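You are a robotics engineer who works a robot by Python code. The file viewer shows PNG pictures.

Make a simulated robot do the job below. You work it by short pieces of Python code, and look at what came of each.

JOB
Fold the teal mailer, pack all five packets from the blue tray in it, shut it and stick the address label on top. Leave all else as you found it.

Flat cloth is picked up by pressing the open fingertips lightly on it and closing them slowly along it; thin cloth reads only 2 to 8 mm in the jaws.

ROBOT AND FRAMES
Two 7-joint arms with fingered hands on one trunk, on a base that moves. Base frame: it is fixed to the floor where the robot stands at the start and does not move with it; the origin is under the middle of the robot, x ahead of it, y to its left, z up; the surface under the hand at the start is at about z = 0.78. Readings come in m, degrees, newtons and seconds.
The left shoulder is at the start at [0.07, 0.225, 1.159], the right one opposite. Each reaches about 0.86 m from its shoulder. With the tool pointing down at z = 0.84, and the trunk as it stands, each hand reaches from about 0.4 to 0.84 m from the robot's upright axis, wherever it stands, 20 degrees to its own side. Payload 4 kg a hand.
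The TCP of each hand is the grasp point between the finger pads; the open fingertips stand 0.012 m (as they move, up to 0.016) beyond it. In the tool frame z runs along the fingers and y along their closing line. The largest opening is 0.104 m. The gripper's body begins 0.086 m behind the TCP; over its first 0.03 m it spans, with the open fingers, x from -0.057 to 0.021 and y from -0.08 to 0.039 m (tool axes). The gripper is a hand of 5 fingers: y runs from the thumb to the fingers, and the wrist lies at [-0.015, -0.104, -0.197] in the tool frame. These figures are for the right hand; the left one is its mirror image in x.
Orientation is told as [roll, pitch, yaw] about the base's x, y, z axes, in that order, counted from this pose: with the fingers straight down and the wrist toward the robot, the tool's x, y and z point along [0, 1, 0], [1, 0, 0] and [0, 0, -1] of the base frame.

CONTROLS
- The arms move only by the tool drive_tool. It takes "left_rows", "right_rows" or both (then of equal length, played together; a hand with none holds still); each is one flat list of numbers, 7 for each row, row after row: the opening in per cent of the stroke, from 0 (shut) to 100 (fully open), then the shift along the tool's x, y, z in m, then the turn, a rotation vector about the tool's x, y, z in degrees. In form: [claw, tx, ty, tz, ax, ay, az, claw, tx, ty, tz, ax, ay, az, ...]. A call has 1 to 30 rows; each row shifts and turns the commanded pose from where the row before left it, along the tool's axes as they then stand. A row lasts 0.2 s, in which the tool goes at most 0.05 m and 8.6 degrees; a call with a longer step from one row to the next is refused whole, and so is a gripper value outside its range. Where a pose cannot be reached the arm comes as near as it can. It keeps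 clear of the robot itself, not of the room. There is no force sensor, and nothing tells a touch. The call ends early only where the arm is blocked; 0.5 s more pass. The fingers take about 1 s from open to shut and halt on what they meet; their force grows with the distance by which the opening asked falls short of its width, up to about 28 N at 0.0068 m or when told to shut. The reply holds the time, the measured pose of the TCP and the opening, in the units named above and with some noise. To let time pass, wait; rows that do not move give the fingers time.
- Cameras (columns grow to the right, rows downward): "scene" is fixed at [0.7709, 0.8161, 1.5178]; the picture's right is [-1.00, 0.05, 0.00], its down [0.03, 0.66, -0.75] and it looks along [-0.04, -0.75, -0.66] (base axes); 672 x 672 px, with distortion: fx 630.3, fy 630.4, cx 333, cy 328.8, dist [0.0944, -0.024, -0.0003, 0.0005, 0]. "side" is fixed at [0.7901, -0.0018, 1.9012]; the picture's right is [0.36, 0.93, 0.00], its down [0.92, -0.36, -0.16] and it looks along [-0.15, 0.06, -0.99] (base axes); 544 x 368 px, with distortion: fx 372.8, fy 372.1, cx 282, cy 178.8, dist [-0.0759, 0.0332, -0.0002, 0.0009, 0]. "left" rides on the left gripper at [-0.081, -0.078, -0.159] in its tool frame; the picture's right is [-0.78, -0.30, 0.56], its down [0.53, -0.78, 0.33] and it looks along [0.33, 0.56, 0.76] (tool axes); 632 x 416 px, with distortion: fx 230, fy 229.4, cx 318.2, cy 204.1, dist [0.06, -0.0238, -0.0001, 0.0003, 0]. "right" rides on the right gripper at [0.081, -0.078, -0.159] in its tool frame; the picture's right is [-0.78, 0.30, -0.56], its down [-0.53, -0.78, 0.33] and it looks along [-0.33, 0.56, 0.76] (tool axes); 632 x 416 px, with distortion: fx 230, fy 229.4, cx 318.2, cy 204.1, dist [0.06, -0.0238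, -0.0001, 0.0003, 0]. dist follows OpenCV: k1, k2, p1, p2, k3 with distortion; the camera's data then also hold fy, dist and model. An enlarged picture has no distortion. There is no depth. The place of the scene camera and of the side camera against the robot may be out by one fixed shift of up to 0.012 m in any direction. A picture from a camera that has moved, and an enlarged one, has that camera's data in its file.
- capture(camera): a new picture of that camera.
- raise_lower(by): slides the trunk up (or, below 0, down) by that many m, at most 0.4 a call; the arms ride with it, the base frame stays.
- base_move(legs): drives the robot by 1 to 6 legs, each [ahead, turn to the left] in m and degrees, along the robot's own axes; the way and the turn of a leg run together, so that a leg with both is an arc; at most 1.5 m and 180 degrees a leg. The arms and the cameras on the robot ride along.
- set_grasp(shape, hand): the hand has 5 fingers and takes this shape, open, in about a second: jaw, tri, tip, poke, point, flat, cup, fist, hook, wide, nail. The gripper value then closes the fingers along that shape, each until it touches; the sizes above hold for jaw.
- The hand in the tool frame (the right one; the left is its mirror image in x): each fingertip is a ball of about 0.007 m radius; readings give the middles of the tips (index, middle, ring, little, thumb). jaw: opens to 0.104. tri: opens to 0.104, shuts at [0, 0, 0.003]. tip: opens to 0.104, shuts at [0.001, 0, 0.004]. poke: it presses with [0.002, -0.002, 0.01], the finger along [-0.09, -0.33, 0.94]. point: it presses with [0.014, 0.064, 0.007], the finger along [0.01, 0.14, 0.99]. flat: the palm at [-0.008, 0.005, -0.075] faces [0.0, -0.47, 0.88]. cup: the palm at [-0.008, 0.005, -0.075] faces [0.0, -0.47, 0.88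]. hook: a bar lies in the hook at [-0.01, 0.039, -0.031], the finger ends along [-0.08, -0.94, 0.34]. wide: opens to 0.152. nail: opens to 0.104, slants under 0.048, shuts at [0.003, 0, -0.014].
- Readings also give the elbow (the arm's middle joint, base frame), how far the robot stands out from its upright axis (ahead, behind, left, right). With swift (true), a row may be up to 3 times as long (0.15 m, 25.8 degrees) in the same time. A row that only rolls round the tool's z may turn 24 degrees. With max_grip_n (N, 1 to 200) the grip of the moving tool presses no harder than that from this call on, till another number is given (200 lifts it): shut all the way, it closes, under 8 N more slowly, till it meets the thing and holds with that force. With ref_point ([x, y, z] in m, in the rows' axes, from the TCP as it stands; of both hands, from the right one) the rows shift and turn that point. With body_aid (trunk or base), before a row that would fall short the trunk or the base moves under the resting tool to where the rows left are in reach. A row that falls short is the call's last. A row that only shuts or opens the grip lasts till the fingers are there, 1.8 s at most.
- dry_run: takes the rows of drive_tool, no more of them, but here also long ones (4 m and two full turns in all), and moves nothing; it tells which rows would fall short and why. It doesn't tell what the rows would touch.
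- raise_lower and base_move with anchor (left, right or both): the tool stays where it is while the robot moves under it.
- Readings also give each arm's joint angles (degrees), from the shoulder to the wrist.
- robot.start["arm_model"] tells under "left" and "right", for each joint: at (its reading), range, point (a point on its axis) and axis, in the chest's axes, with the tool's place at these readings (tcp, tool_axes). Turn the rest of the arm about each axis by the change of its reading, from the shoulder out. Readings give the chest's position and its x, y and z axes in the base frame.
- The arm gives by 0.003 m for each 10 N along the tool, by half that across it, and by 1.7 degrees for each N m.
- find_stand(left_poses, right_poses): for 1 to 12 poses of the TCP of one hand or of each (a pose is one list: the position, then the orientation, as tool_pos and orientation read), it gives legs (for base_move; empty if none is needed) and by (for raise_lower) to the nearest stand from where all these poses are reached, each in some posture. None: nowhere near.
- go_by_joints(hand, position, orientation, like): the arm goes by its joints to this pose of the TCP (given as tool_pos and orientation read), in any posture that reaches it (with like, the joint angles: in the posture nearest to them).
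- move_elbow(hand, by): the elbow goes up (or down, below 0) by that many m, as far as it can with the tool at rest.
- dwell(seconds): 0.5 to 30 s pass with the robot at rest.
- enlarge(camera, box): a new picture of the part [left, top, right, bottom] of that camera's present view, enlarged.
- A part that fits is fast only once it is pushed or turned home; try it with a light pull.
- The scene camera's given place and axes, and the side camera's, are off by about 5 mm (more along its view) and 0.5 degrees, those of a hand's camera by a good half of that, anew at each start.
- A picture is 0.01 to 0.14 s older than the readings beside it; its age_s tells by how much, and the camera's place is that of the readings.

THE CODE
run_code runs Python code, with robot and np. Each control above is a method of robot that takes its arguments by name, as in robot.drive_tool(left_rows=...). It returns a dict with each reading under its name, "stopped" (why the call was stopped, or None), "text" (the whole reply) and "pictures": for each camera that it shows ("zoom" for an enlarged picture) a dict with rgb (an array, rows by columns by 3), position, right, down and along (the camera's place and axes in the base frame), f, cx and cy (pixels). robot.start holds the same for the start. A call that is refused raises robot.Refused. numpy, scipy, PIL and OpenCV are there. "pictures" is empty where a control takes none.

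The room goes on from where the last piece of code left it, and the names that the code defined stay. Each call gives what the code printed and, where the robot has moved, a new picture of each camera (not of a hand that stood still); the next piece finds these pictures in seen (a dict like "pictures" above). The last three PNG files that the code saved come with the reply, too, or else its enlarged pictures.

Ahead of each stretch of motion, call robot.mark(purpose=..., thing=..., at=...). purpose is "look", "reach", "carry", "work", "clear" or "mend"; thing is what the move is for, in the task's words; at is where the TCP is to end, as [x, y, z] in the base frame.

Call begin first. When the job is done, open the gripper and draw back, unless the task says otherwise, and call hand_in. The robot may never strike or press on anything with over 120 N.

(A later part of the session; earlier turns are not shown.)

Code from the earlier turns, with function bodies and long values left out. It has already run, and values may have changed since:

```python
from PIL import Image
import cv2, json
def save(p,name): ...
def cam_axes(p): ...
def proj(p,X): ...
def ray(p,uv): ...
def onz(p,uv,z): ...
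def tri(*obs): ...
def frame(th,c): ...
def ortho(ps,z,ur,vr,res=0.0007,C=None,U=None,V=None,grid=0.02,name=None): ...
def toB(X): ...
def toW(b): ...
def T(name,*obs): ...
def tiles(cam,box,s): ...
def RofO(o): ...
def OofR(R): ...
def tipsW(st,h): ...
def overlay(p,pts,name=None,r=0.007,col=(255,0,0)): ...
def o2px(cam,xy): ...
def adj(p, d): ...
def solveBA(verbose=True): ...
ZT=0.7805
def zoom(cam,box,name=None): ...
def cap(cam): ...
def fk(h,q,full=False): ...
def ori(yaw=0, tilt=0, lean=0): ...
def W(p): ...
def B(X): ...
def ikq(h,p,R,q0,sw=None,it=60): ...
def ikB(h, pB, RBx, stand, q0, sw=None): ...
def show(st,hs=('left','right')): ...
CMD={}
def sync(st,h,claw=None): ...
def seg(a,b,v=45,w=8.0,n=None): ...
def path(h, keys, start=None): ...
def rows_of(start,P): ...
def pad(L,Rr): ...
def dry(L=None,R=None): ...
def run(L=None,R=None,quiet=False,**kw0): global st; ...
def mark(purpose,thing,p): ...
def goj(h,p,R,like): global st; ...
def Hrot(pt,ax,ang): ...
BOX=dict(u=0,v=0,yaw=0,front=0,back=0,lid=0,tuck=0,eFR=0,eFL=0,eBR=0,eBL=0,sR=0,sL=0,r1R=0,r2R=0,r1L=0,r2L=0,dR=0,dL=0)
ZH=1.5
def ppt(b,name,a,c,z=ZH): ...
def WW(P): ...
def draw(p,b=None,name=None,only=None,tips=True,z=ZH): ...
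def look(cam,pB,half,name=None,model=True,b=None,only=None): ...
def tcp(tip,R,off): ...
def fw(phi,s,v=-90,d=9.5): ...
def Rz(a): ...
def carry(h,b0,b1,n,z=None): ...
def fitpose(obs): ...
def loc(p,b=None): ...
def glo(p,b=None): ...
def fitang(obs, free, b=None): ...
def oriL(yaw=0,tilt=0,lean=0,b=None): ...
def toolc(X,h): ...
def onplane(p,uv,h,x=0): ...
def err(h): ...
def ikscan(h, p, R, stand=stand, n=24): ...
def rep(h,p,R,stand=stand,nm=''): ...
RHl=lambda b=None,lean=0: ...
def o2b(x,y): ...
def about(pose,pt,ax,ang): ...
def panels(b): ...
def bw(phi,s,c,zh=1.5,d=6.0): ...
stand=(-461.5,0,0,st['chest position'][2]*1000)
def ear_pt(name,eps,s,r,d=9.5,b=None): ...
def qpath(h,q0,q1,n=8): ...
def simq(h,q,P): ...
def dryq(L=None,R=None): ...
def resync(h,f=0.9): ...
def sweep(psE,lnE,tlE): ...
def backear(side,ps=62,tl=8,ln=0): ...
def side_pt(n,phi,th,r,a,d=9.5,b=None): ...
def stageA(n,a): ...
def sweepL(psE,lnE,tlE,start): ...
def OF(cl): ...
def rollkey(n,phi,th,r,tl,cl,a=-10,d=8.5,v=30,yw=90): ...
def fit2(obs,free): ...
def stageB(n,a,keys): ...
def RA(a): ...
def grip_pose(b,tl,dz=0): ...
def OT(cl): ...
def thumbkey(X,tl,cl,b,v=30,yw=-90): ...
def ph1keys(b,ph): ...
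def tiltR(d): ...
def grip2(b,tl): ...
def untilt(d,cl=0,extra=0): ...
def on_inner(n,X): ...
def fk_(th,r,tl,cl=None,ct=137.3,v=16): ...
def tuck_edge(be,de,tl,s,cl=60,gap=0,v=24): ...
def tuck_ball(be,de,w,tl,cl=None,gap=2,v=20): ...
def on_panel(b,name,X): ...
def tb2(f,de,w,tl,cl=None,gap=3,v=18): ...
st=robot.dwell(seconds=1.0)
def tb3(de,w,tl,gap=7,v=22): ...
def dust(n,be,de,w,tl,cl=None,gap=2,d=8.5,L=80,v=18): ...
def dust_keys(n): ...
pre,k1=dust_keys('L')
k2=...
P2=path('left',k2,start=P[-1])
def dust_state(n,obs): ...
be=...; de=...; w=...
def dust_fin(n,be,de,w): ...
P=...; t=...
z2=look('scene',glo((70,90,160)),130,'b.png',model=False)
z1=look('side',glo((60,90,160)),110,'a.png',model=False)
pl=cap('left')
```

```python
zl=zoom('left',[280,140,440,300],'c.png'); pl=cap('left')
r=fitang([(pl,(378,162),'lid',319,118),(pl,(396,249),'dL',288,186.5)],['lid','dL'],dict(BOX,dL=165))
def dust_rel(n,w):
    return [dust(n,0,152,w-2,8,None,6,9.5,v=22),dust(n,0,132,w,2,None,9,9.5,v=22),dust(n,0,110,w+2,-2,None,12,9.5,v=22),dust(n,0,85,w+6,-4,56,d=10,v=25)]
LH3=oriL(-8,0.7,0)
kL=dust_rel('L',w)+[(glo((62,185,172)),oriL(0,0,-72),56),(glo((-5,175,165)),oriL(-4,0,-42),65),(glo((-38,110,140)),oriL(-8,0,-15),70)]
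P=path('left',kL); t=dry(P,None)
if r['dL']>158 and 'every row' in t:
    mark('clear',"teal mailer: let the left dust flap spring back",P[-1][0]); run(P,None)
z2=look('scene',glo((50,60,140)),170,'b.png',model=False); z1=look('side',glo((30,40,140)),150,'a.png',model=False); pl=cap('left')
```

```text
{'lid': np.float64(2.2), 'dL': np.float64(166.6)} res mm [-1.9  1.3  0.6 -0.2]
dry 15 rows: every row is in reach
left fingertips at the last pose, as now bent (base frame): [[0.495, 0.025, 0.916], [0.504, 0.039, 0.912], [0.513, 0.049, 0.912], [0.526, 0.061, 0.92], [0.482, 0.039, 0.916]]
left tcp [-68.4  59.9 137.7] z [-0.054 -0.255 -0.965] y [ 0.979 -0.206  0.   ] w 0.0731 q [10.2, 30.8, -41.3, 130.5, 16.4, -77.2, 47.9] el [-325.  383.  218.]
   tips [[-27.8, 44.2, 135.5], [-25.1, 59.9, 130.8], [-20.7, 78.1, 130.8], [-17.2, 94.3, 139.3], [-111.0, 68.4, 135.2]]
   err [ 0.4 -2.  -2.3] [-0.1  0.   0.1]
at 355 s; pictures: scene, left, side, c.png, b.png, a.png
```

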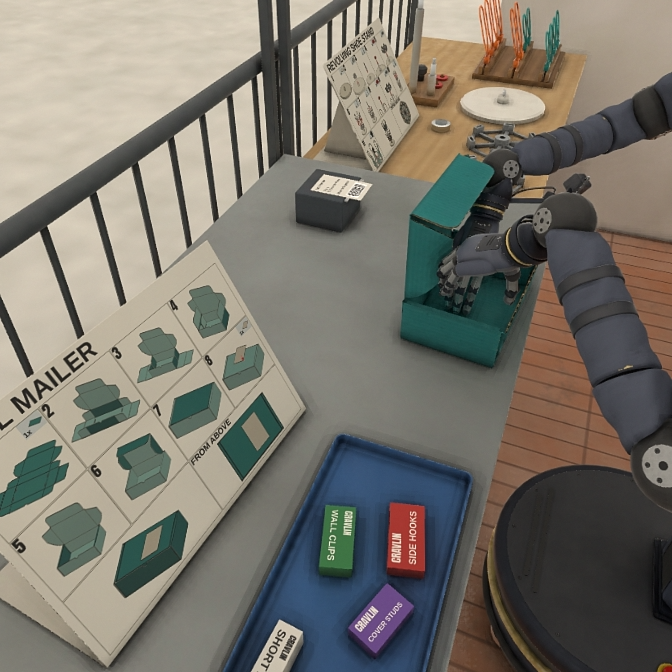

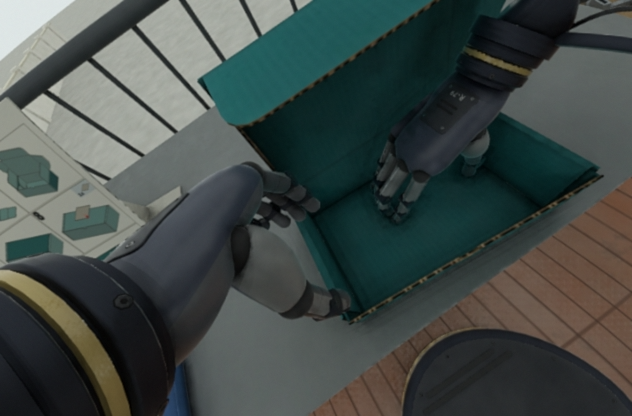

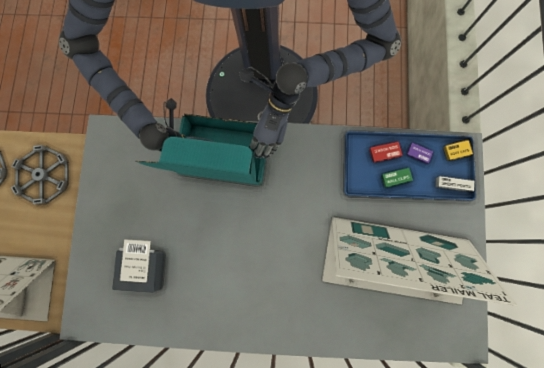

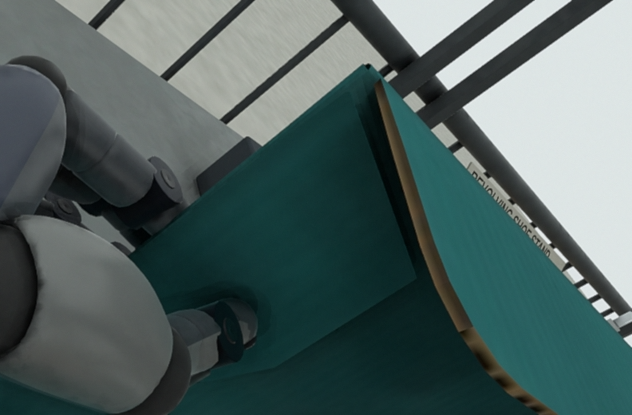

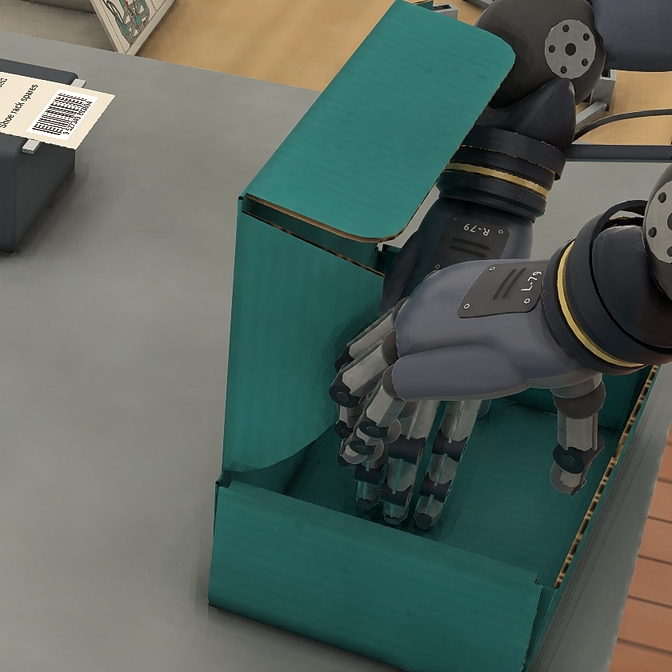

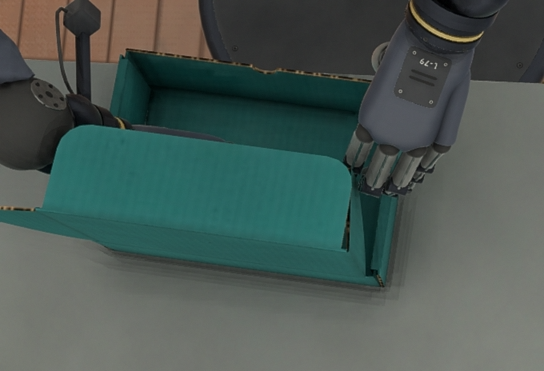

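```python
BOX.update(dL=96)
fit2([(z1,(126,50),'front',-159.5,-125.5),(z2,(557,586),'front',-159.5,125.5),(z2,(217,483),'back',160,125.5),(z2,(209,604),'base',82.5,128,0),(z2,(241,198),'lid',319,118),(z1,(347,250),'lid',319,118),(z1,(37,208),'lid',319,-118),(z2,(383,276),'dL',288,186.5),(z2,(362,240),'tuck',386,107),(z1,(85,125),'tuck',392,-93)],['u','v','yaw','back','lid','tuck','dL'])
preR,k1R=dust_keys('R')
kR=[(glo((-15,-45,22)),oriL(90,0.7),90,25),(glo((-44,-50,55)),oriL(90,1),70,35),(glo((-46,-62,128)),oriL(88,3),55),(glo((-40,-150,150)),oriL(58,8,22),55),(glo((10,-215,165)),oriL(25,4,55),58),(glo((110,-216,165)),oriL(4,-2,78),60),(glo((160,-205,162)),oriL(0,-4,85),60)]
PRx=path('right',kR)
LH3=oriL(0,0.7,0)
kL=[(glo((-44,105,140)),None,68,45,2),(None,None,None,45,6),(glo((-42,10,128)),oriL(-3,0,-4),68),(glo((-30,-12,88)),LH3,72,35),(glo((-10,-15,50)),LH3,96,30),(glo((-8,-15,22)),LH3,100,30),(glo((-8,-15,4.5)),LH3,100,9)]
PLx=path('left',kL); print(len(PLx),len(PRx))
t=dry(PLx,PRx)
if 'every row' in t:
    mark('reach',"teal mailer: the lid's right dust flap (left hand holds the floor)",PRx[-1][0]); run(PLx,PRx)
z2=look('scene',glo((50,-80,160)),150,'b.png'); z1=look('side',glo((50,-60,160)),150,'a.png'); pr=cap('right'); draw(pr,None,'c.png')
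```

```text
{'u': np.float64(-38.6), 'v': np.float64(-50.9), 'yaw': np.float64(-4.2), 'back': np.float64(87.8), 'lid': np.float64(-0.4), 'tuck': np.float64(101.6), 'dL': np.float64(100.2)} res mm [-0.7 -1.5 -0.7  0.8  0.3 -0.4 -1.  -0.1 -1.8  0.4  0.1  2.9 -2.7  1.6 -1.3 -0.4  7.8  1.2  3.1  0.5]
18 23
dry 23 rows: every row is in reach
left fingertips at the last pose, as now bent (base frame): [[0.495, -0.12, 0.779], [0.504, -0.105, 0.779], [0.512, -0.09, 0.783], [0.519, -0.078, 0.796], [0.422, -0.072, 0.779]]
right fingertips at the last pose, as now bent (base frame): [[0.566, -0.364, 0.949], [0.567, -0.365, 0.932], [0.565, -0.37, 0.916], [0.554, -0.387, 0.902], [0.463, -0.317, 0.945]]
left tcp [-44.5 -66.4  11.8] z [ 0.036 -0.004 -0.999] y [ 0.997 -0.068  0.037] w 0.1 q [15.9, 4.1, -63.0, 94.0, -17.8, -77.8, 61.6] el [-294.  228.  183.]
   tips [[13.6, -76.6, 12.2], [15.0, -59.0, 10.1], [17.4, -42.6, 14.3], [11.2, -27.9, 30.9], [-104.4, -62.0, 7.4]]
right tcp [ 106.2 -270.3  165.2] z [ 0.01   0.996 -0.092] y [ 1.    -0.01  -0.002] w 0.0621 q [18.4, 40.4, -20.1, 62.4, 140.2, -56.3, -18.2] el [-295. -434.  263.]
   tips [[144.2, -266.4, 170.9], [144.1, -268.6, 153.7], [144.8, -273.6, 138.3], [147.4, -286.7, 122.7], [66.9, -267.1, 165.6]]
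   err [ 3.2 -1.1  7.3] [-0.2 -1.4  0.3]
   err [ 0.4 -3.2  3.2] [-0.3 -0.2 -0.3]
at 363 s; pictures: scene, right, left, side, b.png, a.png, c.png
```

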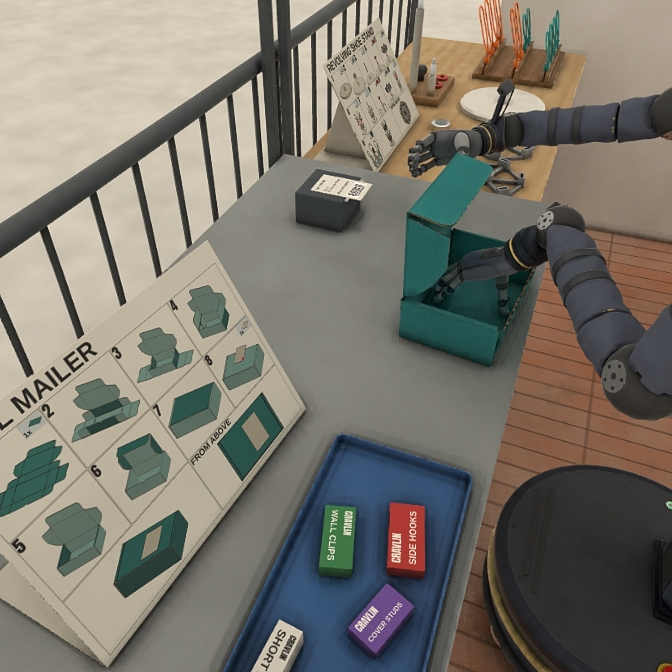

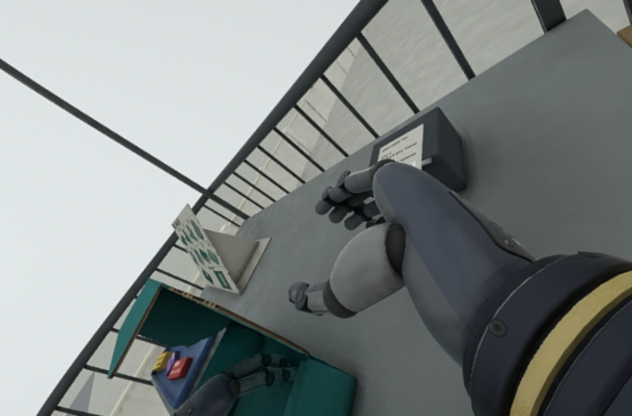

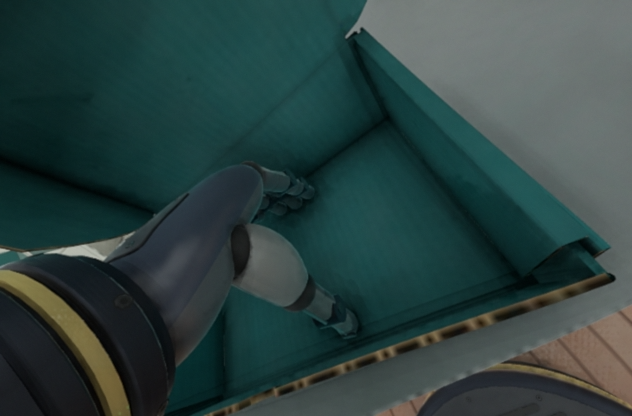

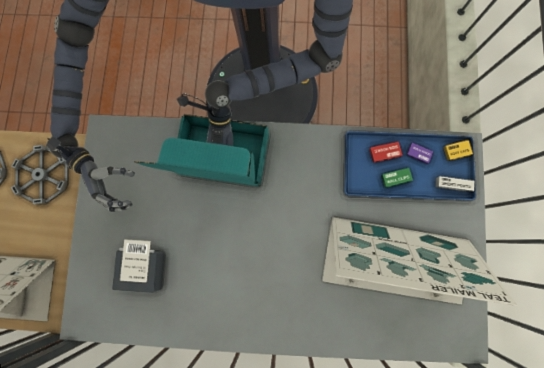

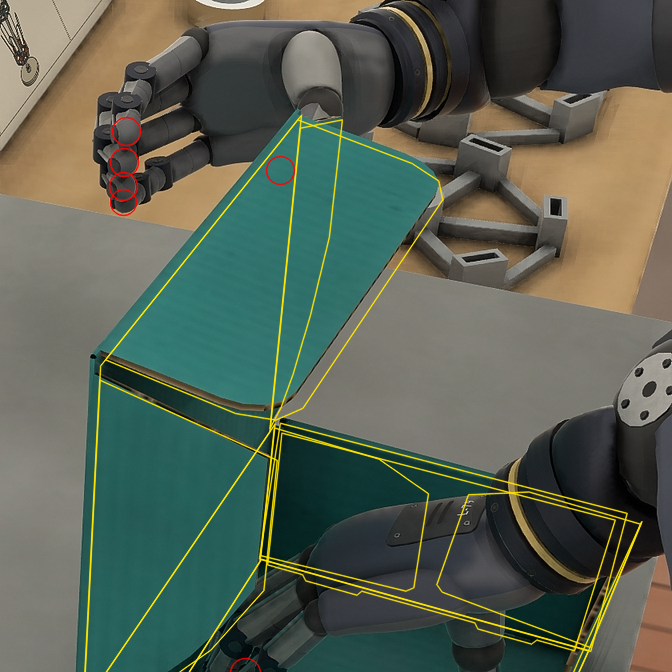

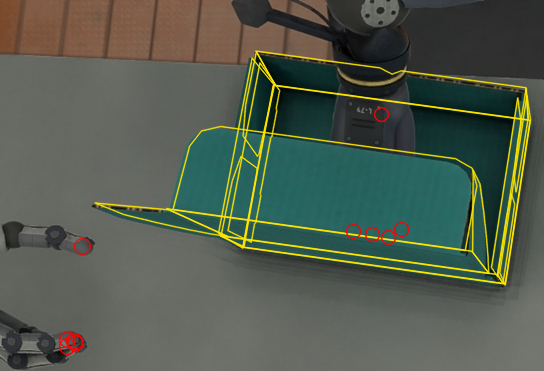

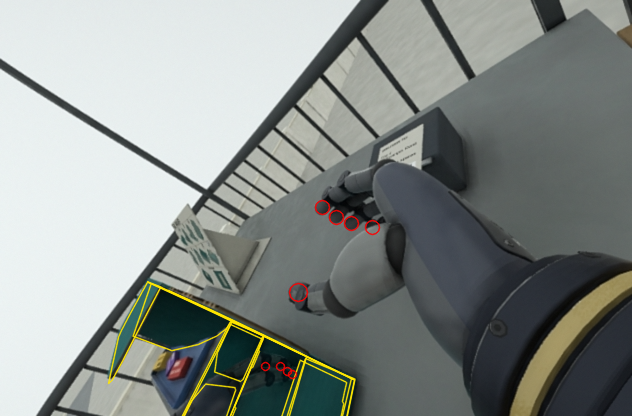

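```python
BOX.update(back=87,lid=-0.5,dL=97,tuck=100)
def sh(k,dv): return (k[0]+np.array(dv,float),)+tuple(k[1:])
k1R=[dust('R',0,0,60,-5,60,d=16,v=25)]+[dust('R',*a) for a in [(0,0,56,-6,60),(5,12,56,-6,60),(10,25,55,-6,60),(13,40,54,-6,60),(14,55,53,-6,60),(12,70,52,-6,60),(9,85,50,-6,60),(6,100,48,-6,58)]]
P=path('right',[sh(k,(0,2,0)) for k in k1R]); t=dry(None,P)
if 'every row' in t:
    mark('work',"teal mailer: fold the lid's right dust flap",P[-1][0]); run(None,P)
z2=look('scene',glo((50,-80,160)),150,'b.png',model=False); z1=look('side',glo((50,-80,160)),120,'a.png',model=False); pr=cap('right'); pl=cap('left')
```

```text
dry 13 rows: every row is in reach
right fingertips at the last pose, as now bent (base frame): [[0.516, -0.231, 0.945], [0.516, -0.232, 0.928], [0.514, -0.237, 0.912], [0.511, -0.25, 0.897], [0.445, -0.201, 0.939]]
right tcp [  23.1 -171.8  159.7] z [-0.029  0.995 -0.091] y [ 1.     0.028 -0.009] w 0.0509 q [1.5, 41.1, -20.5, 88.4, 138.4, -40.3, -17.5] el [-368. -433.  246.]
   tips [[56.3, -166.7, 164.9], [58.8, -167.9, 148.5], [62.0, -172.7, 132.9], [63.3, -186.4, 117.4], [-7.8, -169.7, 160.3]]
   err [-0.5 -1.4  2.1] [-0.2 -0.  -0.1]
at 367 s; pictures: scene, right, left, side, b.png, a.png
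```

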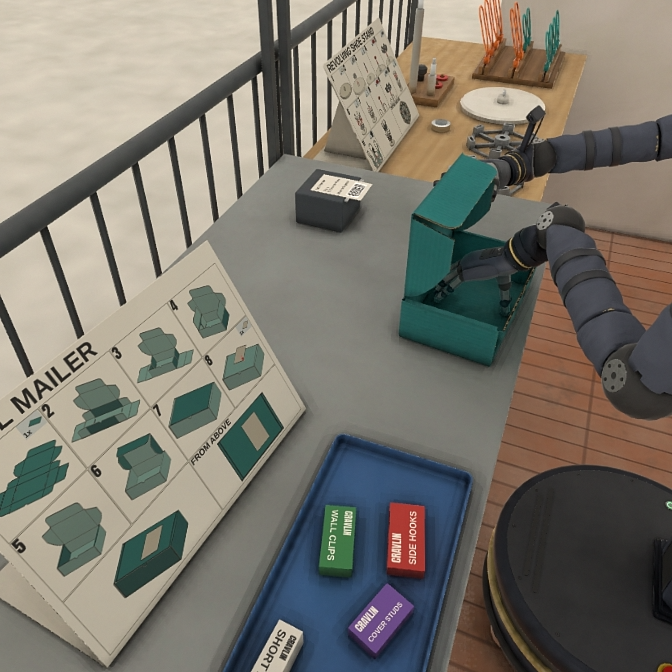

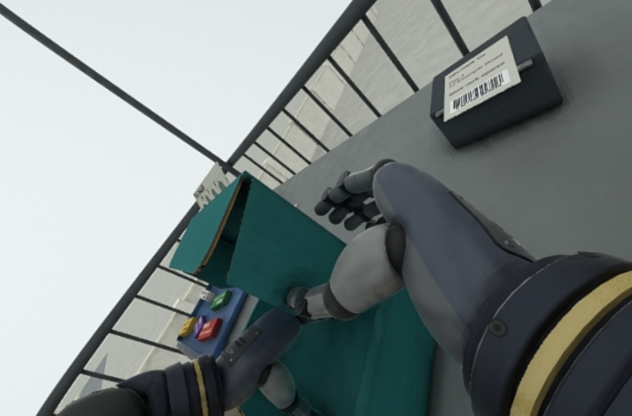

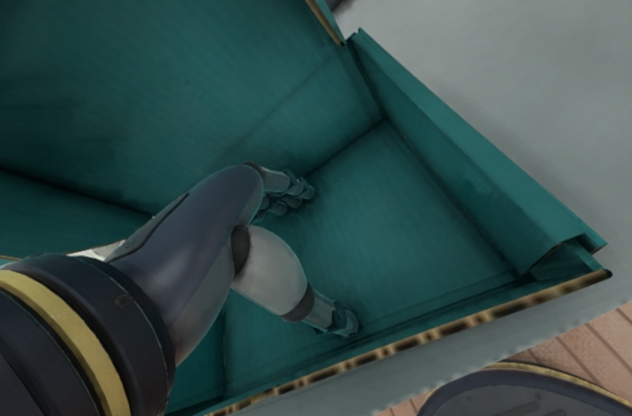

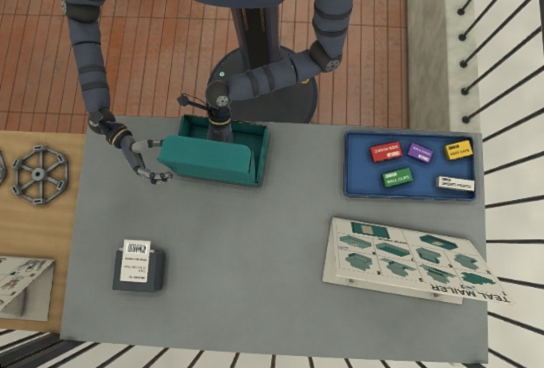

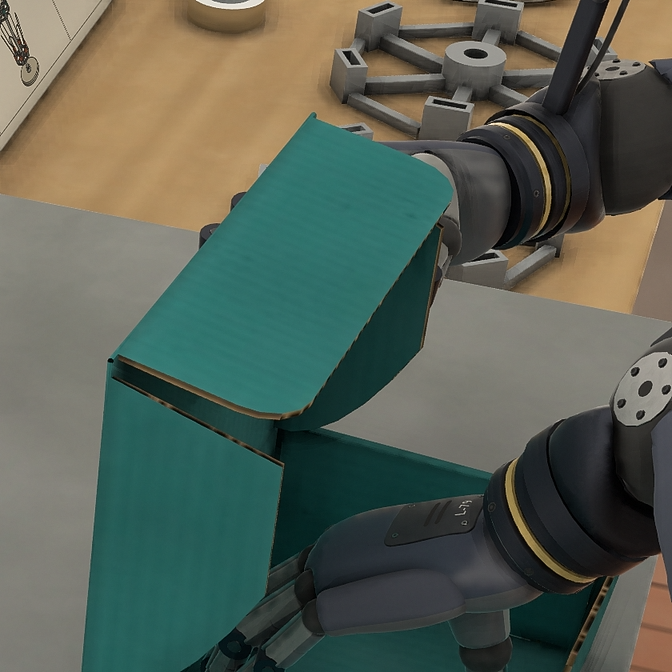

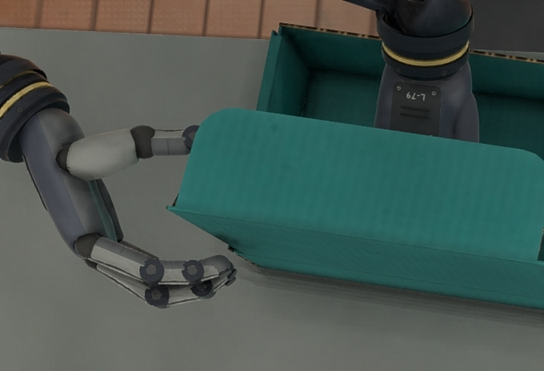

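```python
be,de,w=dust_state('R',[(z2,(314,115),'lid',319,-118),(z1,(167,208),'lid',319,-118),(z2,(440,225),'dR',288,-186.5),(z2,(420,347),'dR',229,-186.5),(pr,(228,281),'dR',288,-186.5),(pr,(247,172),'lid',319,-118),(z2,(111,360),'lid',319,118)])
print(be,de,w)
if 28<w<60:
    kk=dust_fin('R',be,de,w); P=path('right',[sh(k,(0,1.5,0)) if k[0] is not None else k for k in kk]); t=dry(None,P)
    if 'every row' in t:
        mark('work',"teal mailer: pinch the right dust flap's crease",P[-1][0]); run(None,P)
z1=look('side',glo((50,-80,160)),120,'a.png',model=False); pr=cap('right'); zr=zoom('right',[190,130,360,300],'c.png')
```

```text
{'lid': np.float64(2.6), 'dR': np.float64(100.4)} res mm [-1.   0.9  2.   1.2  1.6  1.1  0.7  0.5 -0.5 -1.6 -0.7 -1.   0.5  3.2]
L,w,d 80.1 46.19999999999999 6.6
3.087458832480169 100.37606803796548 46.19999999999999
dry 8 rows: every row is in reach
right fingertips at the last pose, as now bent (base frame): [[0.54, -0.219, 0.949], [0.539, -0.22, 0.932], [0.536, -0.225, 0.916], [0.528, -0.236, 0.901], [0.488, -0.166, 0.941]]
right tcp [  43.3 -144.3  161.6] z [ 0.376  0.923 -0.082] y [ 0.927 -0.374  0.031] w 0.0155 q [-8.6, 30.0, -16.5, 101.6, 131.7, -11.1, -21.2] el [-417. -385.  211.]
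   tips [[56.7, -145.4, 170.1], [56.3, -148.1, 151.0], [54.7, -150.4, 134.8], [52.6, -164.8, 120.7], [40.5, -144.0, 163.8]]
   err [ 1.4 -9.1  1.4] [-0.  -0.3 -0.8]
at 371 s; pictures: scene, right, side, a.png, c.png
```

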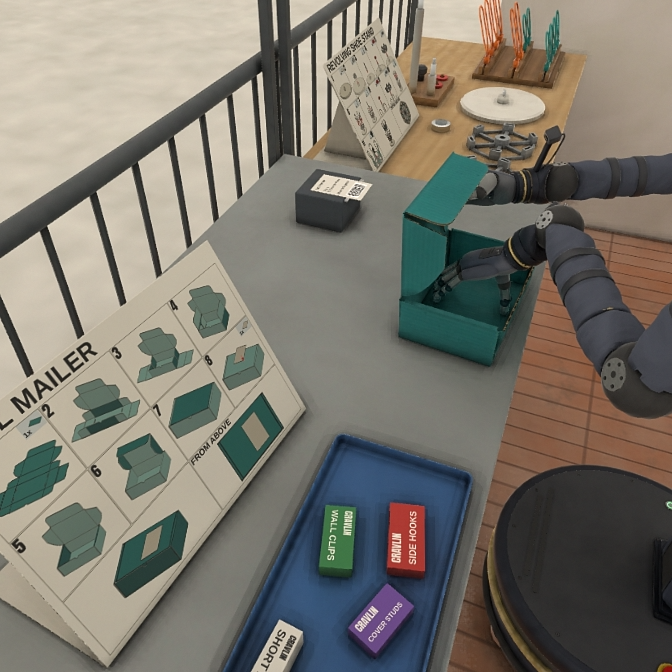

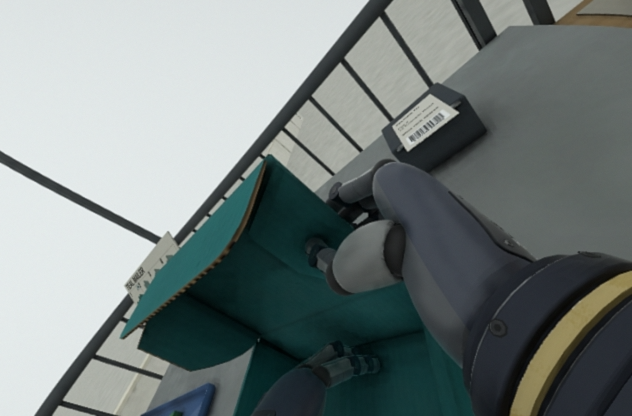

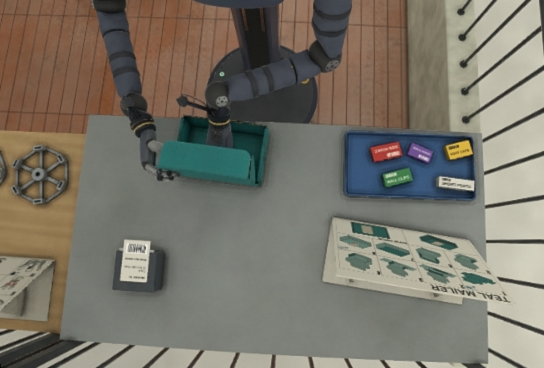

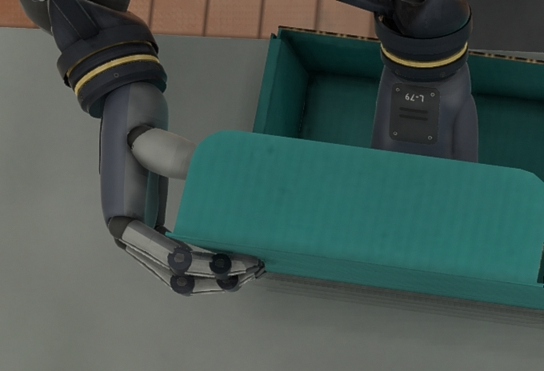

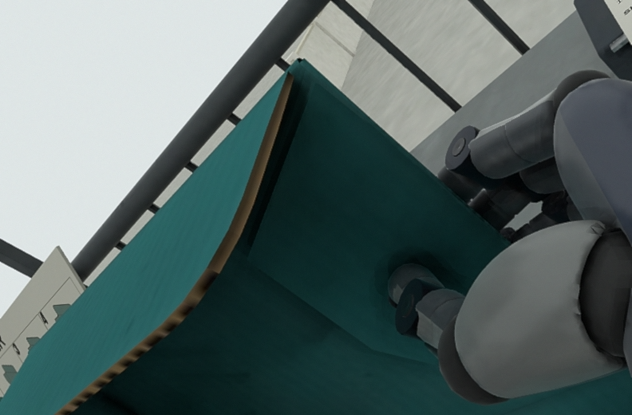

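```python
tA=look('side',np.array([-40,500,20.]),115,'a.png',model=False); tB=look('scene',np.array([-40,500,20.]),125,'b.png',model=False); tC=look('side',np.array([-40,660,30.]),105,'c.png',model=False)
```

```text
at 374 s; pictures: a.png, b.png, c.png
```

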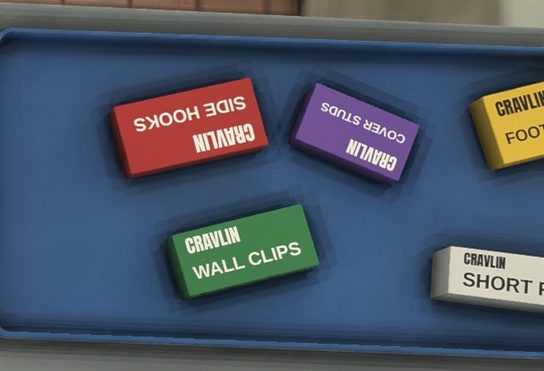

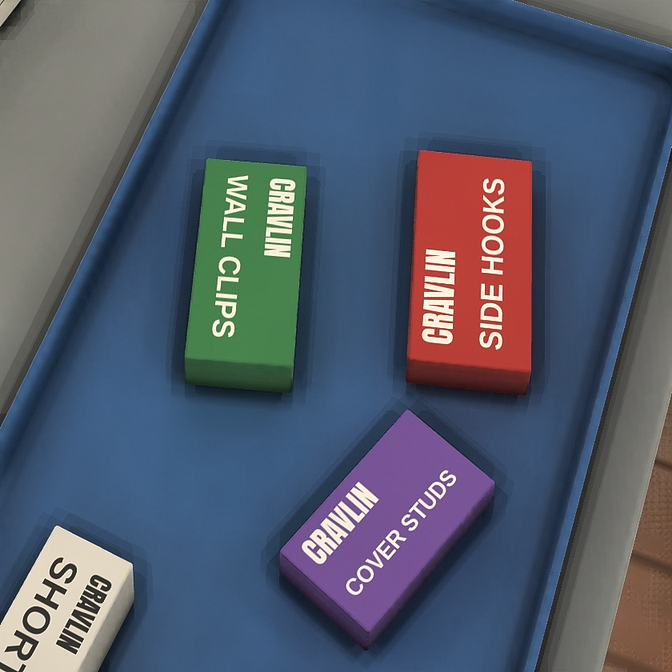

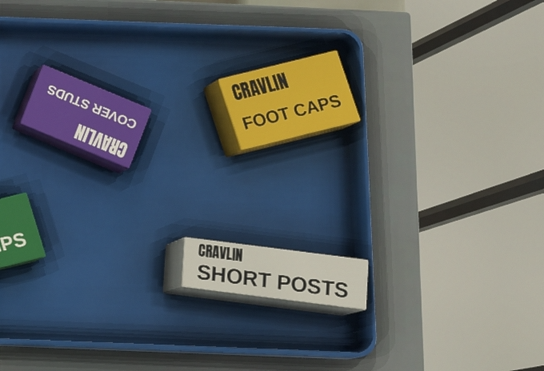

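```python
def T(*a):
    r=tri(*a); X=r[0] if isinstance(r,tuple) else r; return B(X)
PK={}
def pk(name,C):
    C=np.array(C); c=C.mean(0); d=(C[1]-C[0]+C[2]-C[3])/2; e=(C[3]-C[0]+C[2]-C[1])/2
    yaw=np.degrees(np.arctan2(-d[0],d[1])); PK[name]=dict(c=c,yaw=yaw,L=np.linalg.norm(d[:2]),W=np.linalg.norm(e[:2])); print(name,np.round(c,1),round(yaw,1),round(PK[name]['L'],1),round(PK[name]['W'],1),np.round(C[:,2],1))
pk('red',[T((tA,a),(tB,b)) for a,b in [((116,104),(531,158)),((250,77),(530,372)),((269,145),(407,361)),((133,176),(419,151))]])
pk('green',[T((tA,a),(tB,b)) for a,b in [((171,235),(307,166)),((302,204),(293,366)),((319,264),(186,358)),((189,298),(206,158))]])
pk('purple',[T((tA,a),(tB,b)) for a,b in [((317,83),(495,483)),((420,117),(370,633)),((398,181),(280,552)),((294,145),(408,408))]])
print(T((tC,(184,237)),(tB,(133,563))),T((tC,(182,291)),(tB,(56,525))))
zw=(T((tC,(184,237)),(tB,(133,563)))[2]+T((tC,(182,291)),(tB,(56,525)))[2])/2
pk('white',[B(onz(tC,a,ZT+zw/1000)) for a in [(184,237),(368,259),(366,312),(182,291)]])
pk('yellow',[B(onz(tC,a,ZT+0.034)) for a in [(217,79),(338,50),(361,120),(238,153)]])
print('bottom corners',[np.round(B(onz(tC,a,ZT+0.003)),1) for a in [(205,88),(225,156),(165,245),(163,294)]])
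print('tray rim',[np.round(B(onz(tC,a,ZT+0.017)),1) for a in [(200,23),(330,29),(361,60),(371,330),(200,346)]])
lb=look('side',np.array([300,-262,76.]),80,'a.png',model=False); lc=look('scene',np.array([300,-262,60.]),95,'b.png',model=False)
```

```text
red [-75.7 448.3  23.1] 16.2 89.3 45.4 [25.9 22.6 21.7 22.2]
green [  2.7 483.   24.4] 17.8 85.2 39.9 [24.3 25.4 24.1 23.9]
purple [-79.5 553.9  20.4] -17.9 69.1 41.9 [20.  23.2 20.3 18.3]
[ -6.6442 607.8267  32.8831] [ 24.2831 606.4861  31.7773]
white [ 12.1 661.2  32.3] -3.0 107.8 32.0 [32.3 32.3 32.3 32.3]
yellow [-93.4 669.3  34. ] 18.1 76.3 45.1 [34. 34. 34. 34.]
bottom corners [array([-106.4,  633. ,    3. ]), array([-64.5, 645.1,   3. ]), array([ -7. , 608.7,   3. ]), array([ 23.1, 607.5,   3. ])]
tray rim [array([-143. ,  624.1,   17. ]), array([-144.4,  702.9,   17. ]), array([-126.2,  721.4,   17. ]), array([ 38.8, 724.8,  17. ]), array([ 55.1, 623.8,  17. ])]
at 376 s; pictures: a.png, b.png
```

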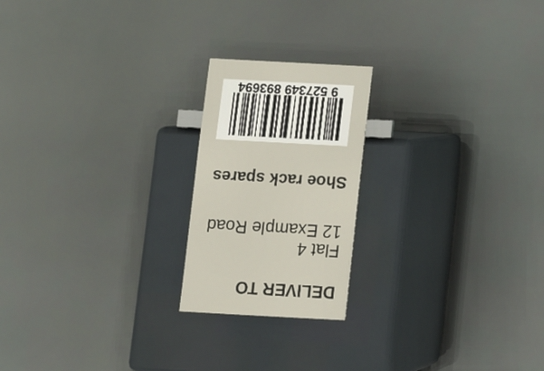

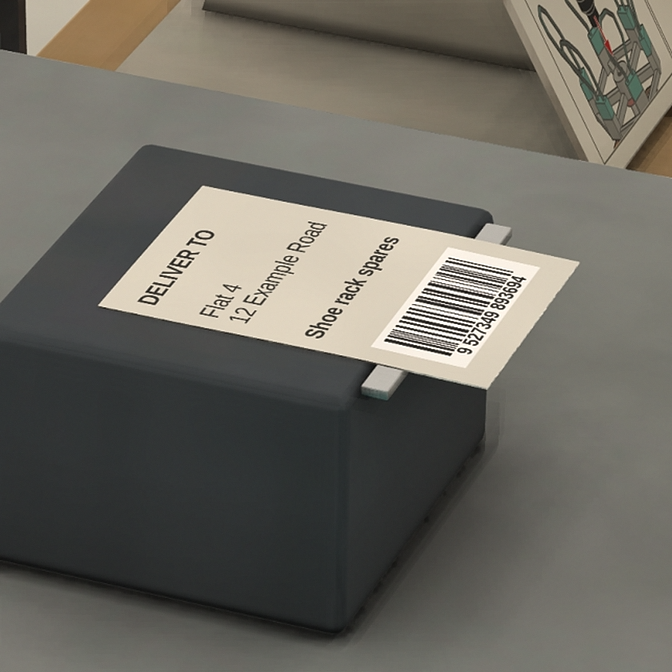

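```python
GZ=dict(red=17,green=18,purple=16,white=28,yellow=28)
SP=dict(red=(-31,42,0),purple=(22,-60,0),yellow=(-35,-50,0),white=(25,36,0),green=(-31,42,20))
def pick_keys(n):
    k=PK[n]; R=ori(k['yaw'],0); cl=(k['W']+16)/1.04; c=k['c'].copy(); c[2]=GZ[n]; c=c-R@np.array([2,0,0])
    return R,cl,c
for n in PK:
    R,cl,c=pick_keys(n); o=ikscan('left',c,R,stand); print(n,np.round(c),round(cl),[(round(x[0]),np.round(x[1]).astype(int).tolist()) for x in o[:1]])
for n,(a,c,z) in SP.items():
    o=ikscan('left',glo((a,c,GZ[n]+z)),oriL(0,0),stand); print(n,[(round(x[0]),np.round(x[1]).astype(int).tolist()) for x in o[:1]])
for tl in (50,60,70):
    o=ikscan('right',np.array([255,-262,76.]),ori(0,tl),stand); print('label',tl,[(round(x[0]),np.round(x[1]).astype(int).tolist()) for x in o[:1]])
C=[T((lb,a),(lc,b)) for a,b in [((210,58),(579,262)),((373,67),(488,389)),((346,320),(98,306)),((179,311),(203,185))]]
print(np.round(C,1)); print('bar',np.round([T((lb,(178,110)),(lc,(511,228))),T((lb,(393,121)),(lc,(385,393))),T((lb,(392,137)),(lc,(362,389)))],1))
```

```text
red [-75. 446.  17.] 59 [(36, [-26, 36, 12, 108, 25, -51, 22])]
green [  3. 481.  18.] 54 [(51, [-8, 38, 7, 93, 28, -52, 18])]
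purple [-80. 552.  16.] 56 [(63, [32, 84, -84, 80, -8, 16, 83])]
white [ 12. 659.  28.] 46 [(41, [15, 53, 1, 43, 82, -50, -54])]
yellow [-93. 667.  28.] 59 [(61, [30, 86, -85, 72, -3, 3, 108])]
red [(36, [11, 13, -59, 106, -15, -79, 58])]
purple [(25, [43, 2, -89, 84, 6, -80, 85])]
yellow [(27, [28, 4, -80, 96, -8, -88, 76])]
white [(37, [45, 18, -89, 99, 8, -78, 84])]
green [(33, [9, 12, -56, 109, -15, -82, 54])]
label 50 [(43, [23, 20, -27, 61, 76, 17, -45])]
label 60 [(42, [25, 19, -31, 51, 52, 32, -20])]
label 70 [(31, [32, 17, -47, 33, 55, 53, -10])]
[[ 243.8 -301.2   75.6]
 [ 242.5 -225.3   75.3]
 [ 356.3 -223.    76.6]
 [ 357.6 -299.5   76.5]]
bar [[ 268.4 -312.9   75.2]
 [ 266.9 -212.8   75.1]
 [ 273.8 -212.6   74.8]]
at 376 s; pictures: none, as the robot has not moved
```

```python
kR=dust_rel('R',46)+[(glo((75,-195,172)),oriL(0,2,74),56),(np.array([110,-280,160.]),ori(0,30,38),50),(np.array([185,-285,125.]),ori(0,58,0),40)]
PRx=path('right',kR)
R,cl,c=pick_keys('red')
kL=[(None,None,None,45,5),(glo((-12,-14,35)),None,88,30),(glo((-30,-8,88)),None,70,35),(glo((-43,30,130)),None,66),(glo((-48,170,140)),ori(4,0),66),(c+np.array([0,-70,115]),ori(12,0),66),(c+np.array([0,0,70]),R,66)]
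PLx=path('left',kL); print(len(PLx),len(PRx)); t=dry(PLx,PRx)
if 'every row' in t:
    mark('reach','red packet in the tray',c); run(PLx,PRx)
    st=robot.set_grasp(shape='tri',hand='left'); CMD['left']=(CMD['left'][0],CMD['left'][1],100.)
z2=look('scene',glo((30,0,120)),180,'b.png',model=False); z1=look('side',glo((20,0,120)),140,'a.png',model=False); pl=cap('left')
def draw_pk(p,names,name):
    im=np.ascontiguousarray(np.asarray(p['rgb']).astype(np.uint8)).copy()
    for n in names:
        k=PK[n]; Q=np.array([k['c']+Rz(k['yaw'])@np.array([sa*k['W']/2,sc*k['L']/2,0]) for sa,sc in [(-1,-1),(-1,1),(1,1),(1,-1),(-1,-1)]])
        Q=np.vstack([np.linspace(Q[i],Q[i+1],5) for i in range(4)]); uv=proj(p,WW(Q))
        cv2.polylines(im,[(uv*8).astype(np.int32)],False,(0,255,255),1,cv2.LINE_AA,3)
    Image.fromarray(im).save(name)
draw_pk(pl,['red','green'],'c.png')
```

```text
23 19
dry 23 rows: every row is in reach
left fingertips at the last pose, as now bent (base frame): [[0.71, 0.366, 0.864], [0.713, 0.383, 0.862], [0.716, 0.4, 0.866], [0.716, 0.415, 0.885], [0.594, 0.39, 0.865]]
right fingertips at the last pose, as now bent (base frame): [[0.587, -0.39, 0.916], [0.578, -0.405, 0.917], [0.57, -0.42, 0.916], [0.556, -0.428, 0.927], [0.574, -0.39, 0.904]]
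left tcp [-72.6 445.9  84.4] z [-0.004  0.001 -1.   ] y [ 0.961  0.276 -0.003] w 0.0704 q [-37.1, 70.0, 5.8, 116.9, 25.8, -45.5, 59.4] el [-443.  537.  400.]
   tips [[-30.8, 451.2, 80.4], [-35.7, 468.5, 80.8], [-39.2, 484.3, 84.2], [-41.9, 499.1, 96.5], [-112.4, 434.0, 81.7]]
right tcp [ 183.2 -287.8  127.8] z [ 0.849 -0.002 -0.528] y [ 0.528 -0.005  0.849] w 0.0425 q [31.4, 46.9, -69.1, 82.4, 107.2, 49.3, -45.5] el [-263. -452.  296.]
   tips [[201.4, -282.1, 149.6], [200.9, -298.6, 150.1], [198.4, -315.7, 152.5], [188.2, -330.8, 159.2], [169.7, -287.6, 100.4]]
   err [ 2.5 -0.5 -2.6] [ 0.   0.2 -0.2]
   err [-1.8 -2.8  2.8] [ 0.2 -0.1 -0.2]
at 385 s; pictures: scene, right, left, side, b.png, a.png, c.png
```

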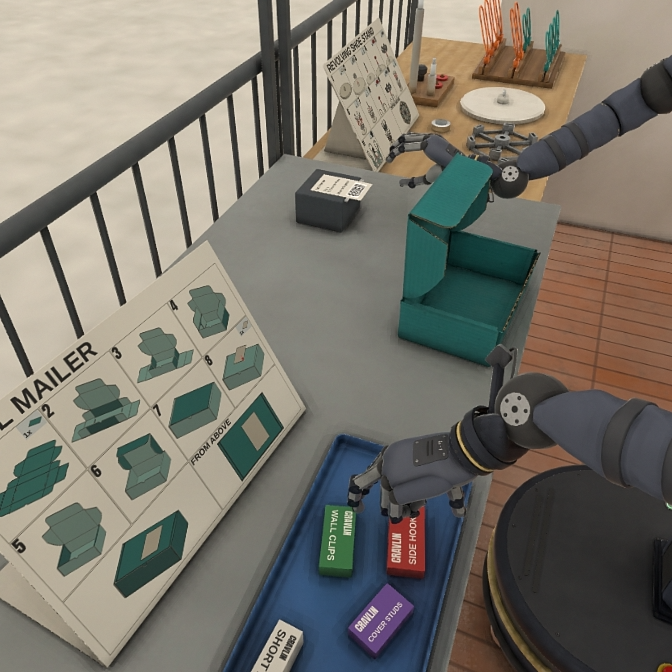

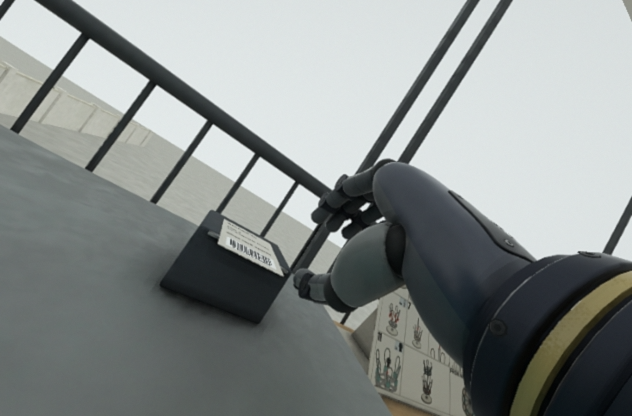

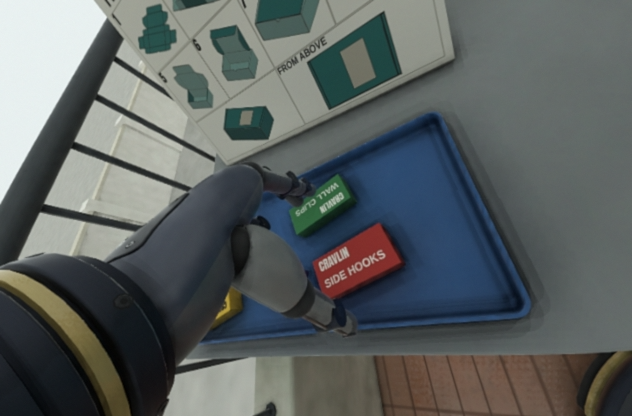

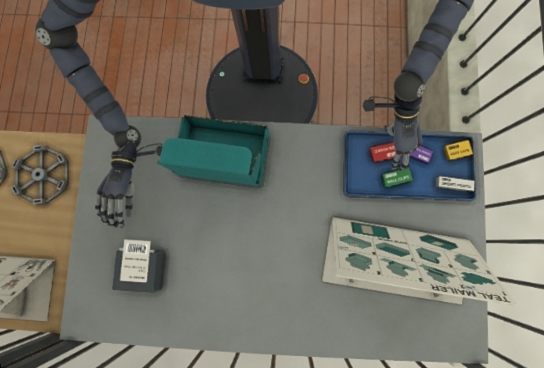

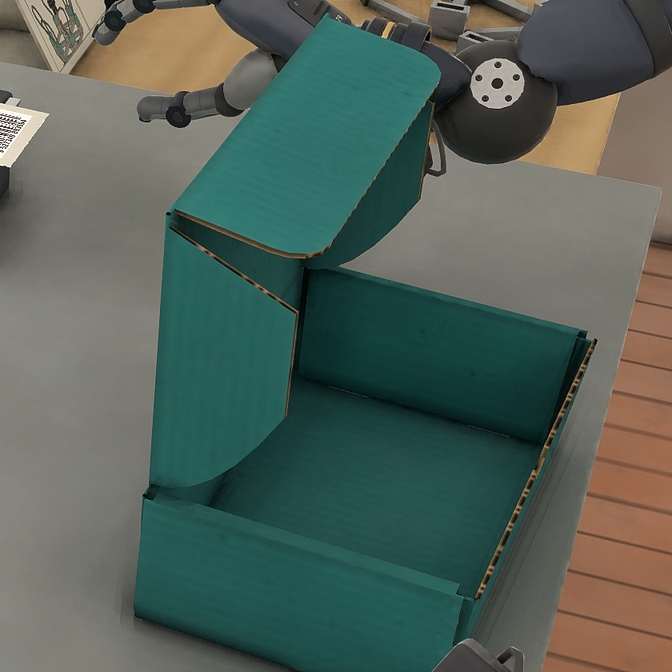

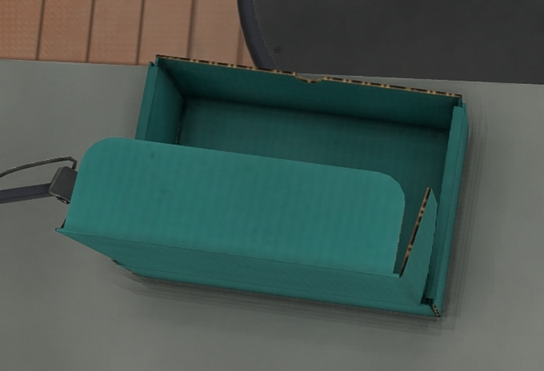

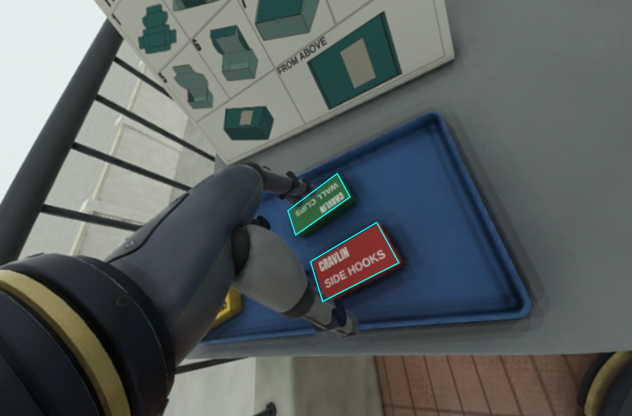

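```python
BOX.update(dL=80,dR=96)
fit2([(z1,(157,56),'front',-159.5,-125.5),(z1,(461,97),'front',-159.5,125.5),(z2,(476,599),'front',-159.5,125.5),(z2,(595,340),'front',-159.5,-125.5),(z2,(143,498),'back',160,125.5),(z2,(134,616),'base',82.5,128,0),(z2,(170,213),'lid',319,118),(z2,(327,16),'lid',319,-118),(z1,(397,276),'lid',319,118),(z1,(57,230),'lid',319,-118),
(z2,(298,312),'dL',288,186.5),(z2,(287,414),'dL',229,186.5),(z1,(429,188),'dL',288,186.5),(z2,(432,102),'dR',288,-186.5),(z2,(420,199),'dR',229,-186.5),(z2,(305,257),'tuck',386,107),(z1,(112,137),'tuck',392,-93)],['u','v','yaw','front','back','lid','tuck','dL','dR'])
draw(z2,None,'b.png'); draw(z1,None,'a.png')
print(np.round([loc(ppt(BOX,'dL',a,c)) for a,c in [(197,168),(229,186.5),(288,186.5)]]),np.round(loc(ppt(BOX,'tuck',392,0))))
st=robot.dwell(seconds=0.5) if False else st
print(np.round(np.array(robot.capture(camera='left').get('left_fingertips',st['left_fingertips']))*1000,1))
```

```text
{'u': np.float64(-34.7), 'v': np.float64(-51.1), 'yaw': np.float64(-4.2), 'front': np.float64(84.7), 'back': np.float64(88.6), 'lid': np.float64(-0.7), 'tuck': np.float64(100.0), 'dL': np.float64(85.0), 'dR': np.float64(102.7)} res mm [-1.6 -0.5 -0.3 -0.4 -0.2 -0.2  0.1 -0.7  1.3 -1.1 -0.1 -0.1 -1.5  1.3  0.5 -0.8  2.2  1.3 -1.4  0.1 -0.5 -0.2 -0.6  1.1 -1.1  0.6  0.7 -0.  -0.5  0.3  1.4
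 -0.2  2.5 -0.5]
[[ 35. 122. 119.]
 [ 18. 124. 151.]
 [ 20. 124. 210.]] [ 17.   0. 229.]
[[ -9.2  57.3   2.8]
 [  8.9  58.9   4. ]
 [ 25.6  -8.3 -49.5]
 [ 36.2  -9.8 -55.1]
 [  0.2 -58.5   1.6]]
at 385 s; pictures: b.png, a.png
```

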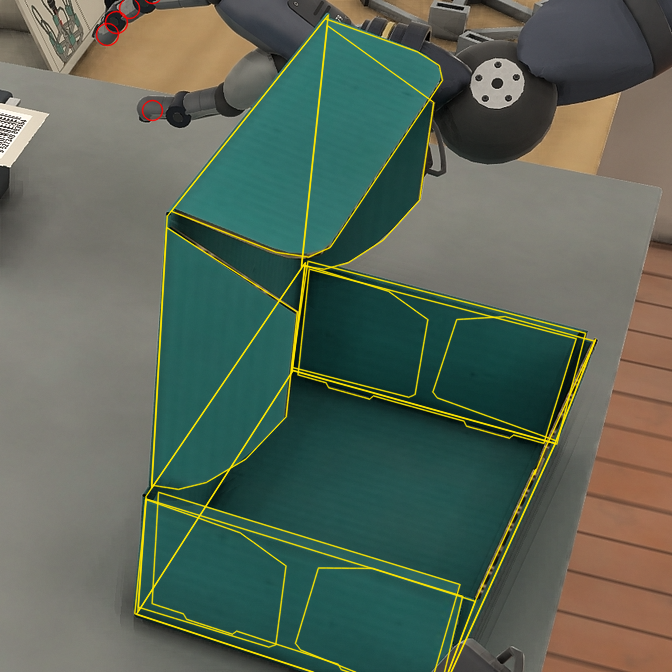

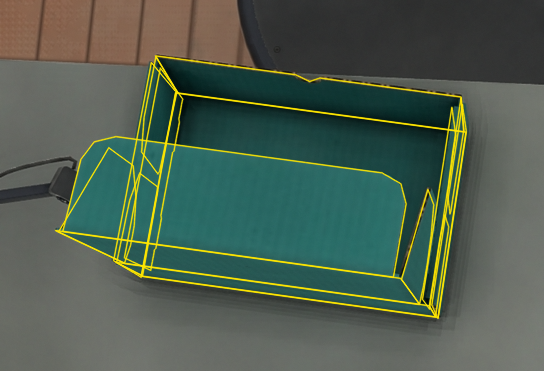

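```python
def grab(n,via=()):
    R,cl,c=pick_keys(n); c=c+np.array([-1,0,1.5])
    P=path('left',list(via)+[(c+np.array([0,0,28]),R,cl,40),(c,R,cl,16)]); t=dry(P,None)
    if 'every row' not in t: return False
    mark('reach',n+' packet in the tray',c)
    if not run(P,None,quiet=True): return False
    run([(c,R,0)],None,quiet=True,max_grip_n=12); print(n,'grip width',st['left_width'],'expected',round(PK[n]['W'],1),'err',np.round(err('left'),1)); return True
def carry(n):
    a,cc,dz=SP[n]; p0,R0_,_=CMD['left']; z=GZ[n]+dz+2.5; RL=oriL(0,0); hz=132+max(0,GZ[n]-18)
    k=[(p0+np.array([0,-2,30]),None,0,20),(p0+np.array([-4,-50,85]),None,0),(glo((-62,235,hz)),oriL(4,0),0,48),(glo((-58,min(cc+25,80),hz)),RL,0,48)]
    if a<0: k+=[(glo((-38,cc,100+dz*0.5)),RL,0,35),(glo((a,cc,z+22)),RL,0,35)]
    else: k+=[(glo((-32,cc,102)),RL,0,35),(glo((a-10,cc,66)),RL,0,35),(glo((a,cc,z+16)),RL,0,25)]
    k+=[(glo((a,cc,z)),RL,0,11)]
    P=path('left',k); t=dry(P,None)
    if 'every row' not in t: return False
    mark('carry',n+' packet into the mailer',P[-1][0]); ok=run(P,None,quiet=True); print('placed',np.round(loc(B(st['left_tool_pos'])),1),st['left_width'],np.round(err('left'),1)); return ok
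if grab('red') and st['left_width']>0.03: carry('red')
z2=look('scene',glo((0,20,50)),150,'b.png',model=False); z1=look('side',glo((0,0,60)),140,'a.png',model=False)
```

```text
dry 4 rows: every row is in reach
left fingertips at the last pose, as now bent (base frame): [[0.709, 0.364, 0.795], [0.711, 0.381, 0.794], [0.648, 0.407, 0.85], [0.649, 0.418, 0.858], [0.592, 0.391, 0.797]]
red grip width 0.0393 expected 45.4 err [ 1.3 -0.9 -1. ]
dry 19 rows: every row is in reach
left fingertips at the last pose, as now bent (base frame): [[0.49, -0.056, 0.794], [0.498, -0.039, 0.794], [0.478, -0.01, 0.854], [0.483, 0.001, 0.861], [0.445, -0.02, 0.795]]
placed [-28.6  42.1  17.9] 0.0382 [ 2.4 -0.1 -1.6]
at 392 s; pictures: scene, left, side, b.png, a.png
```

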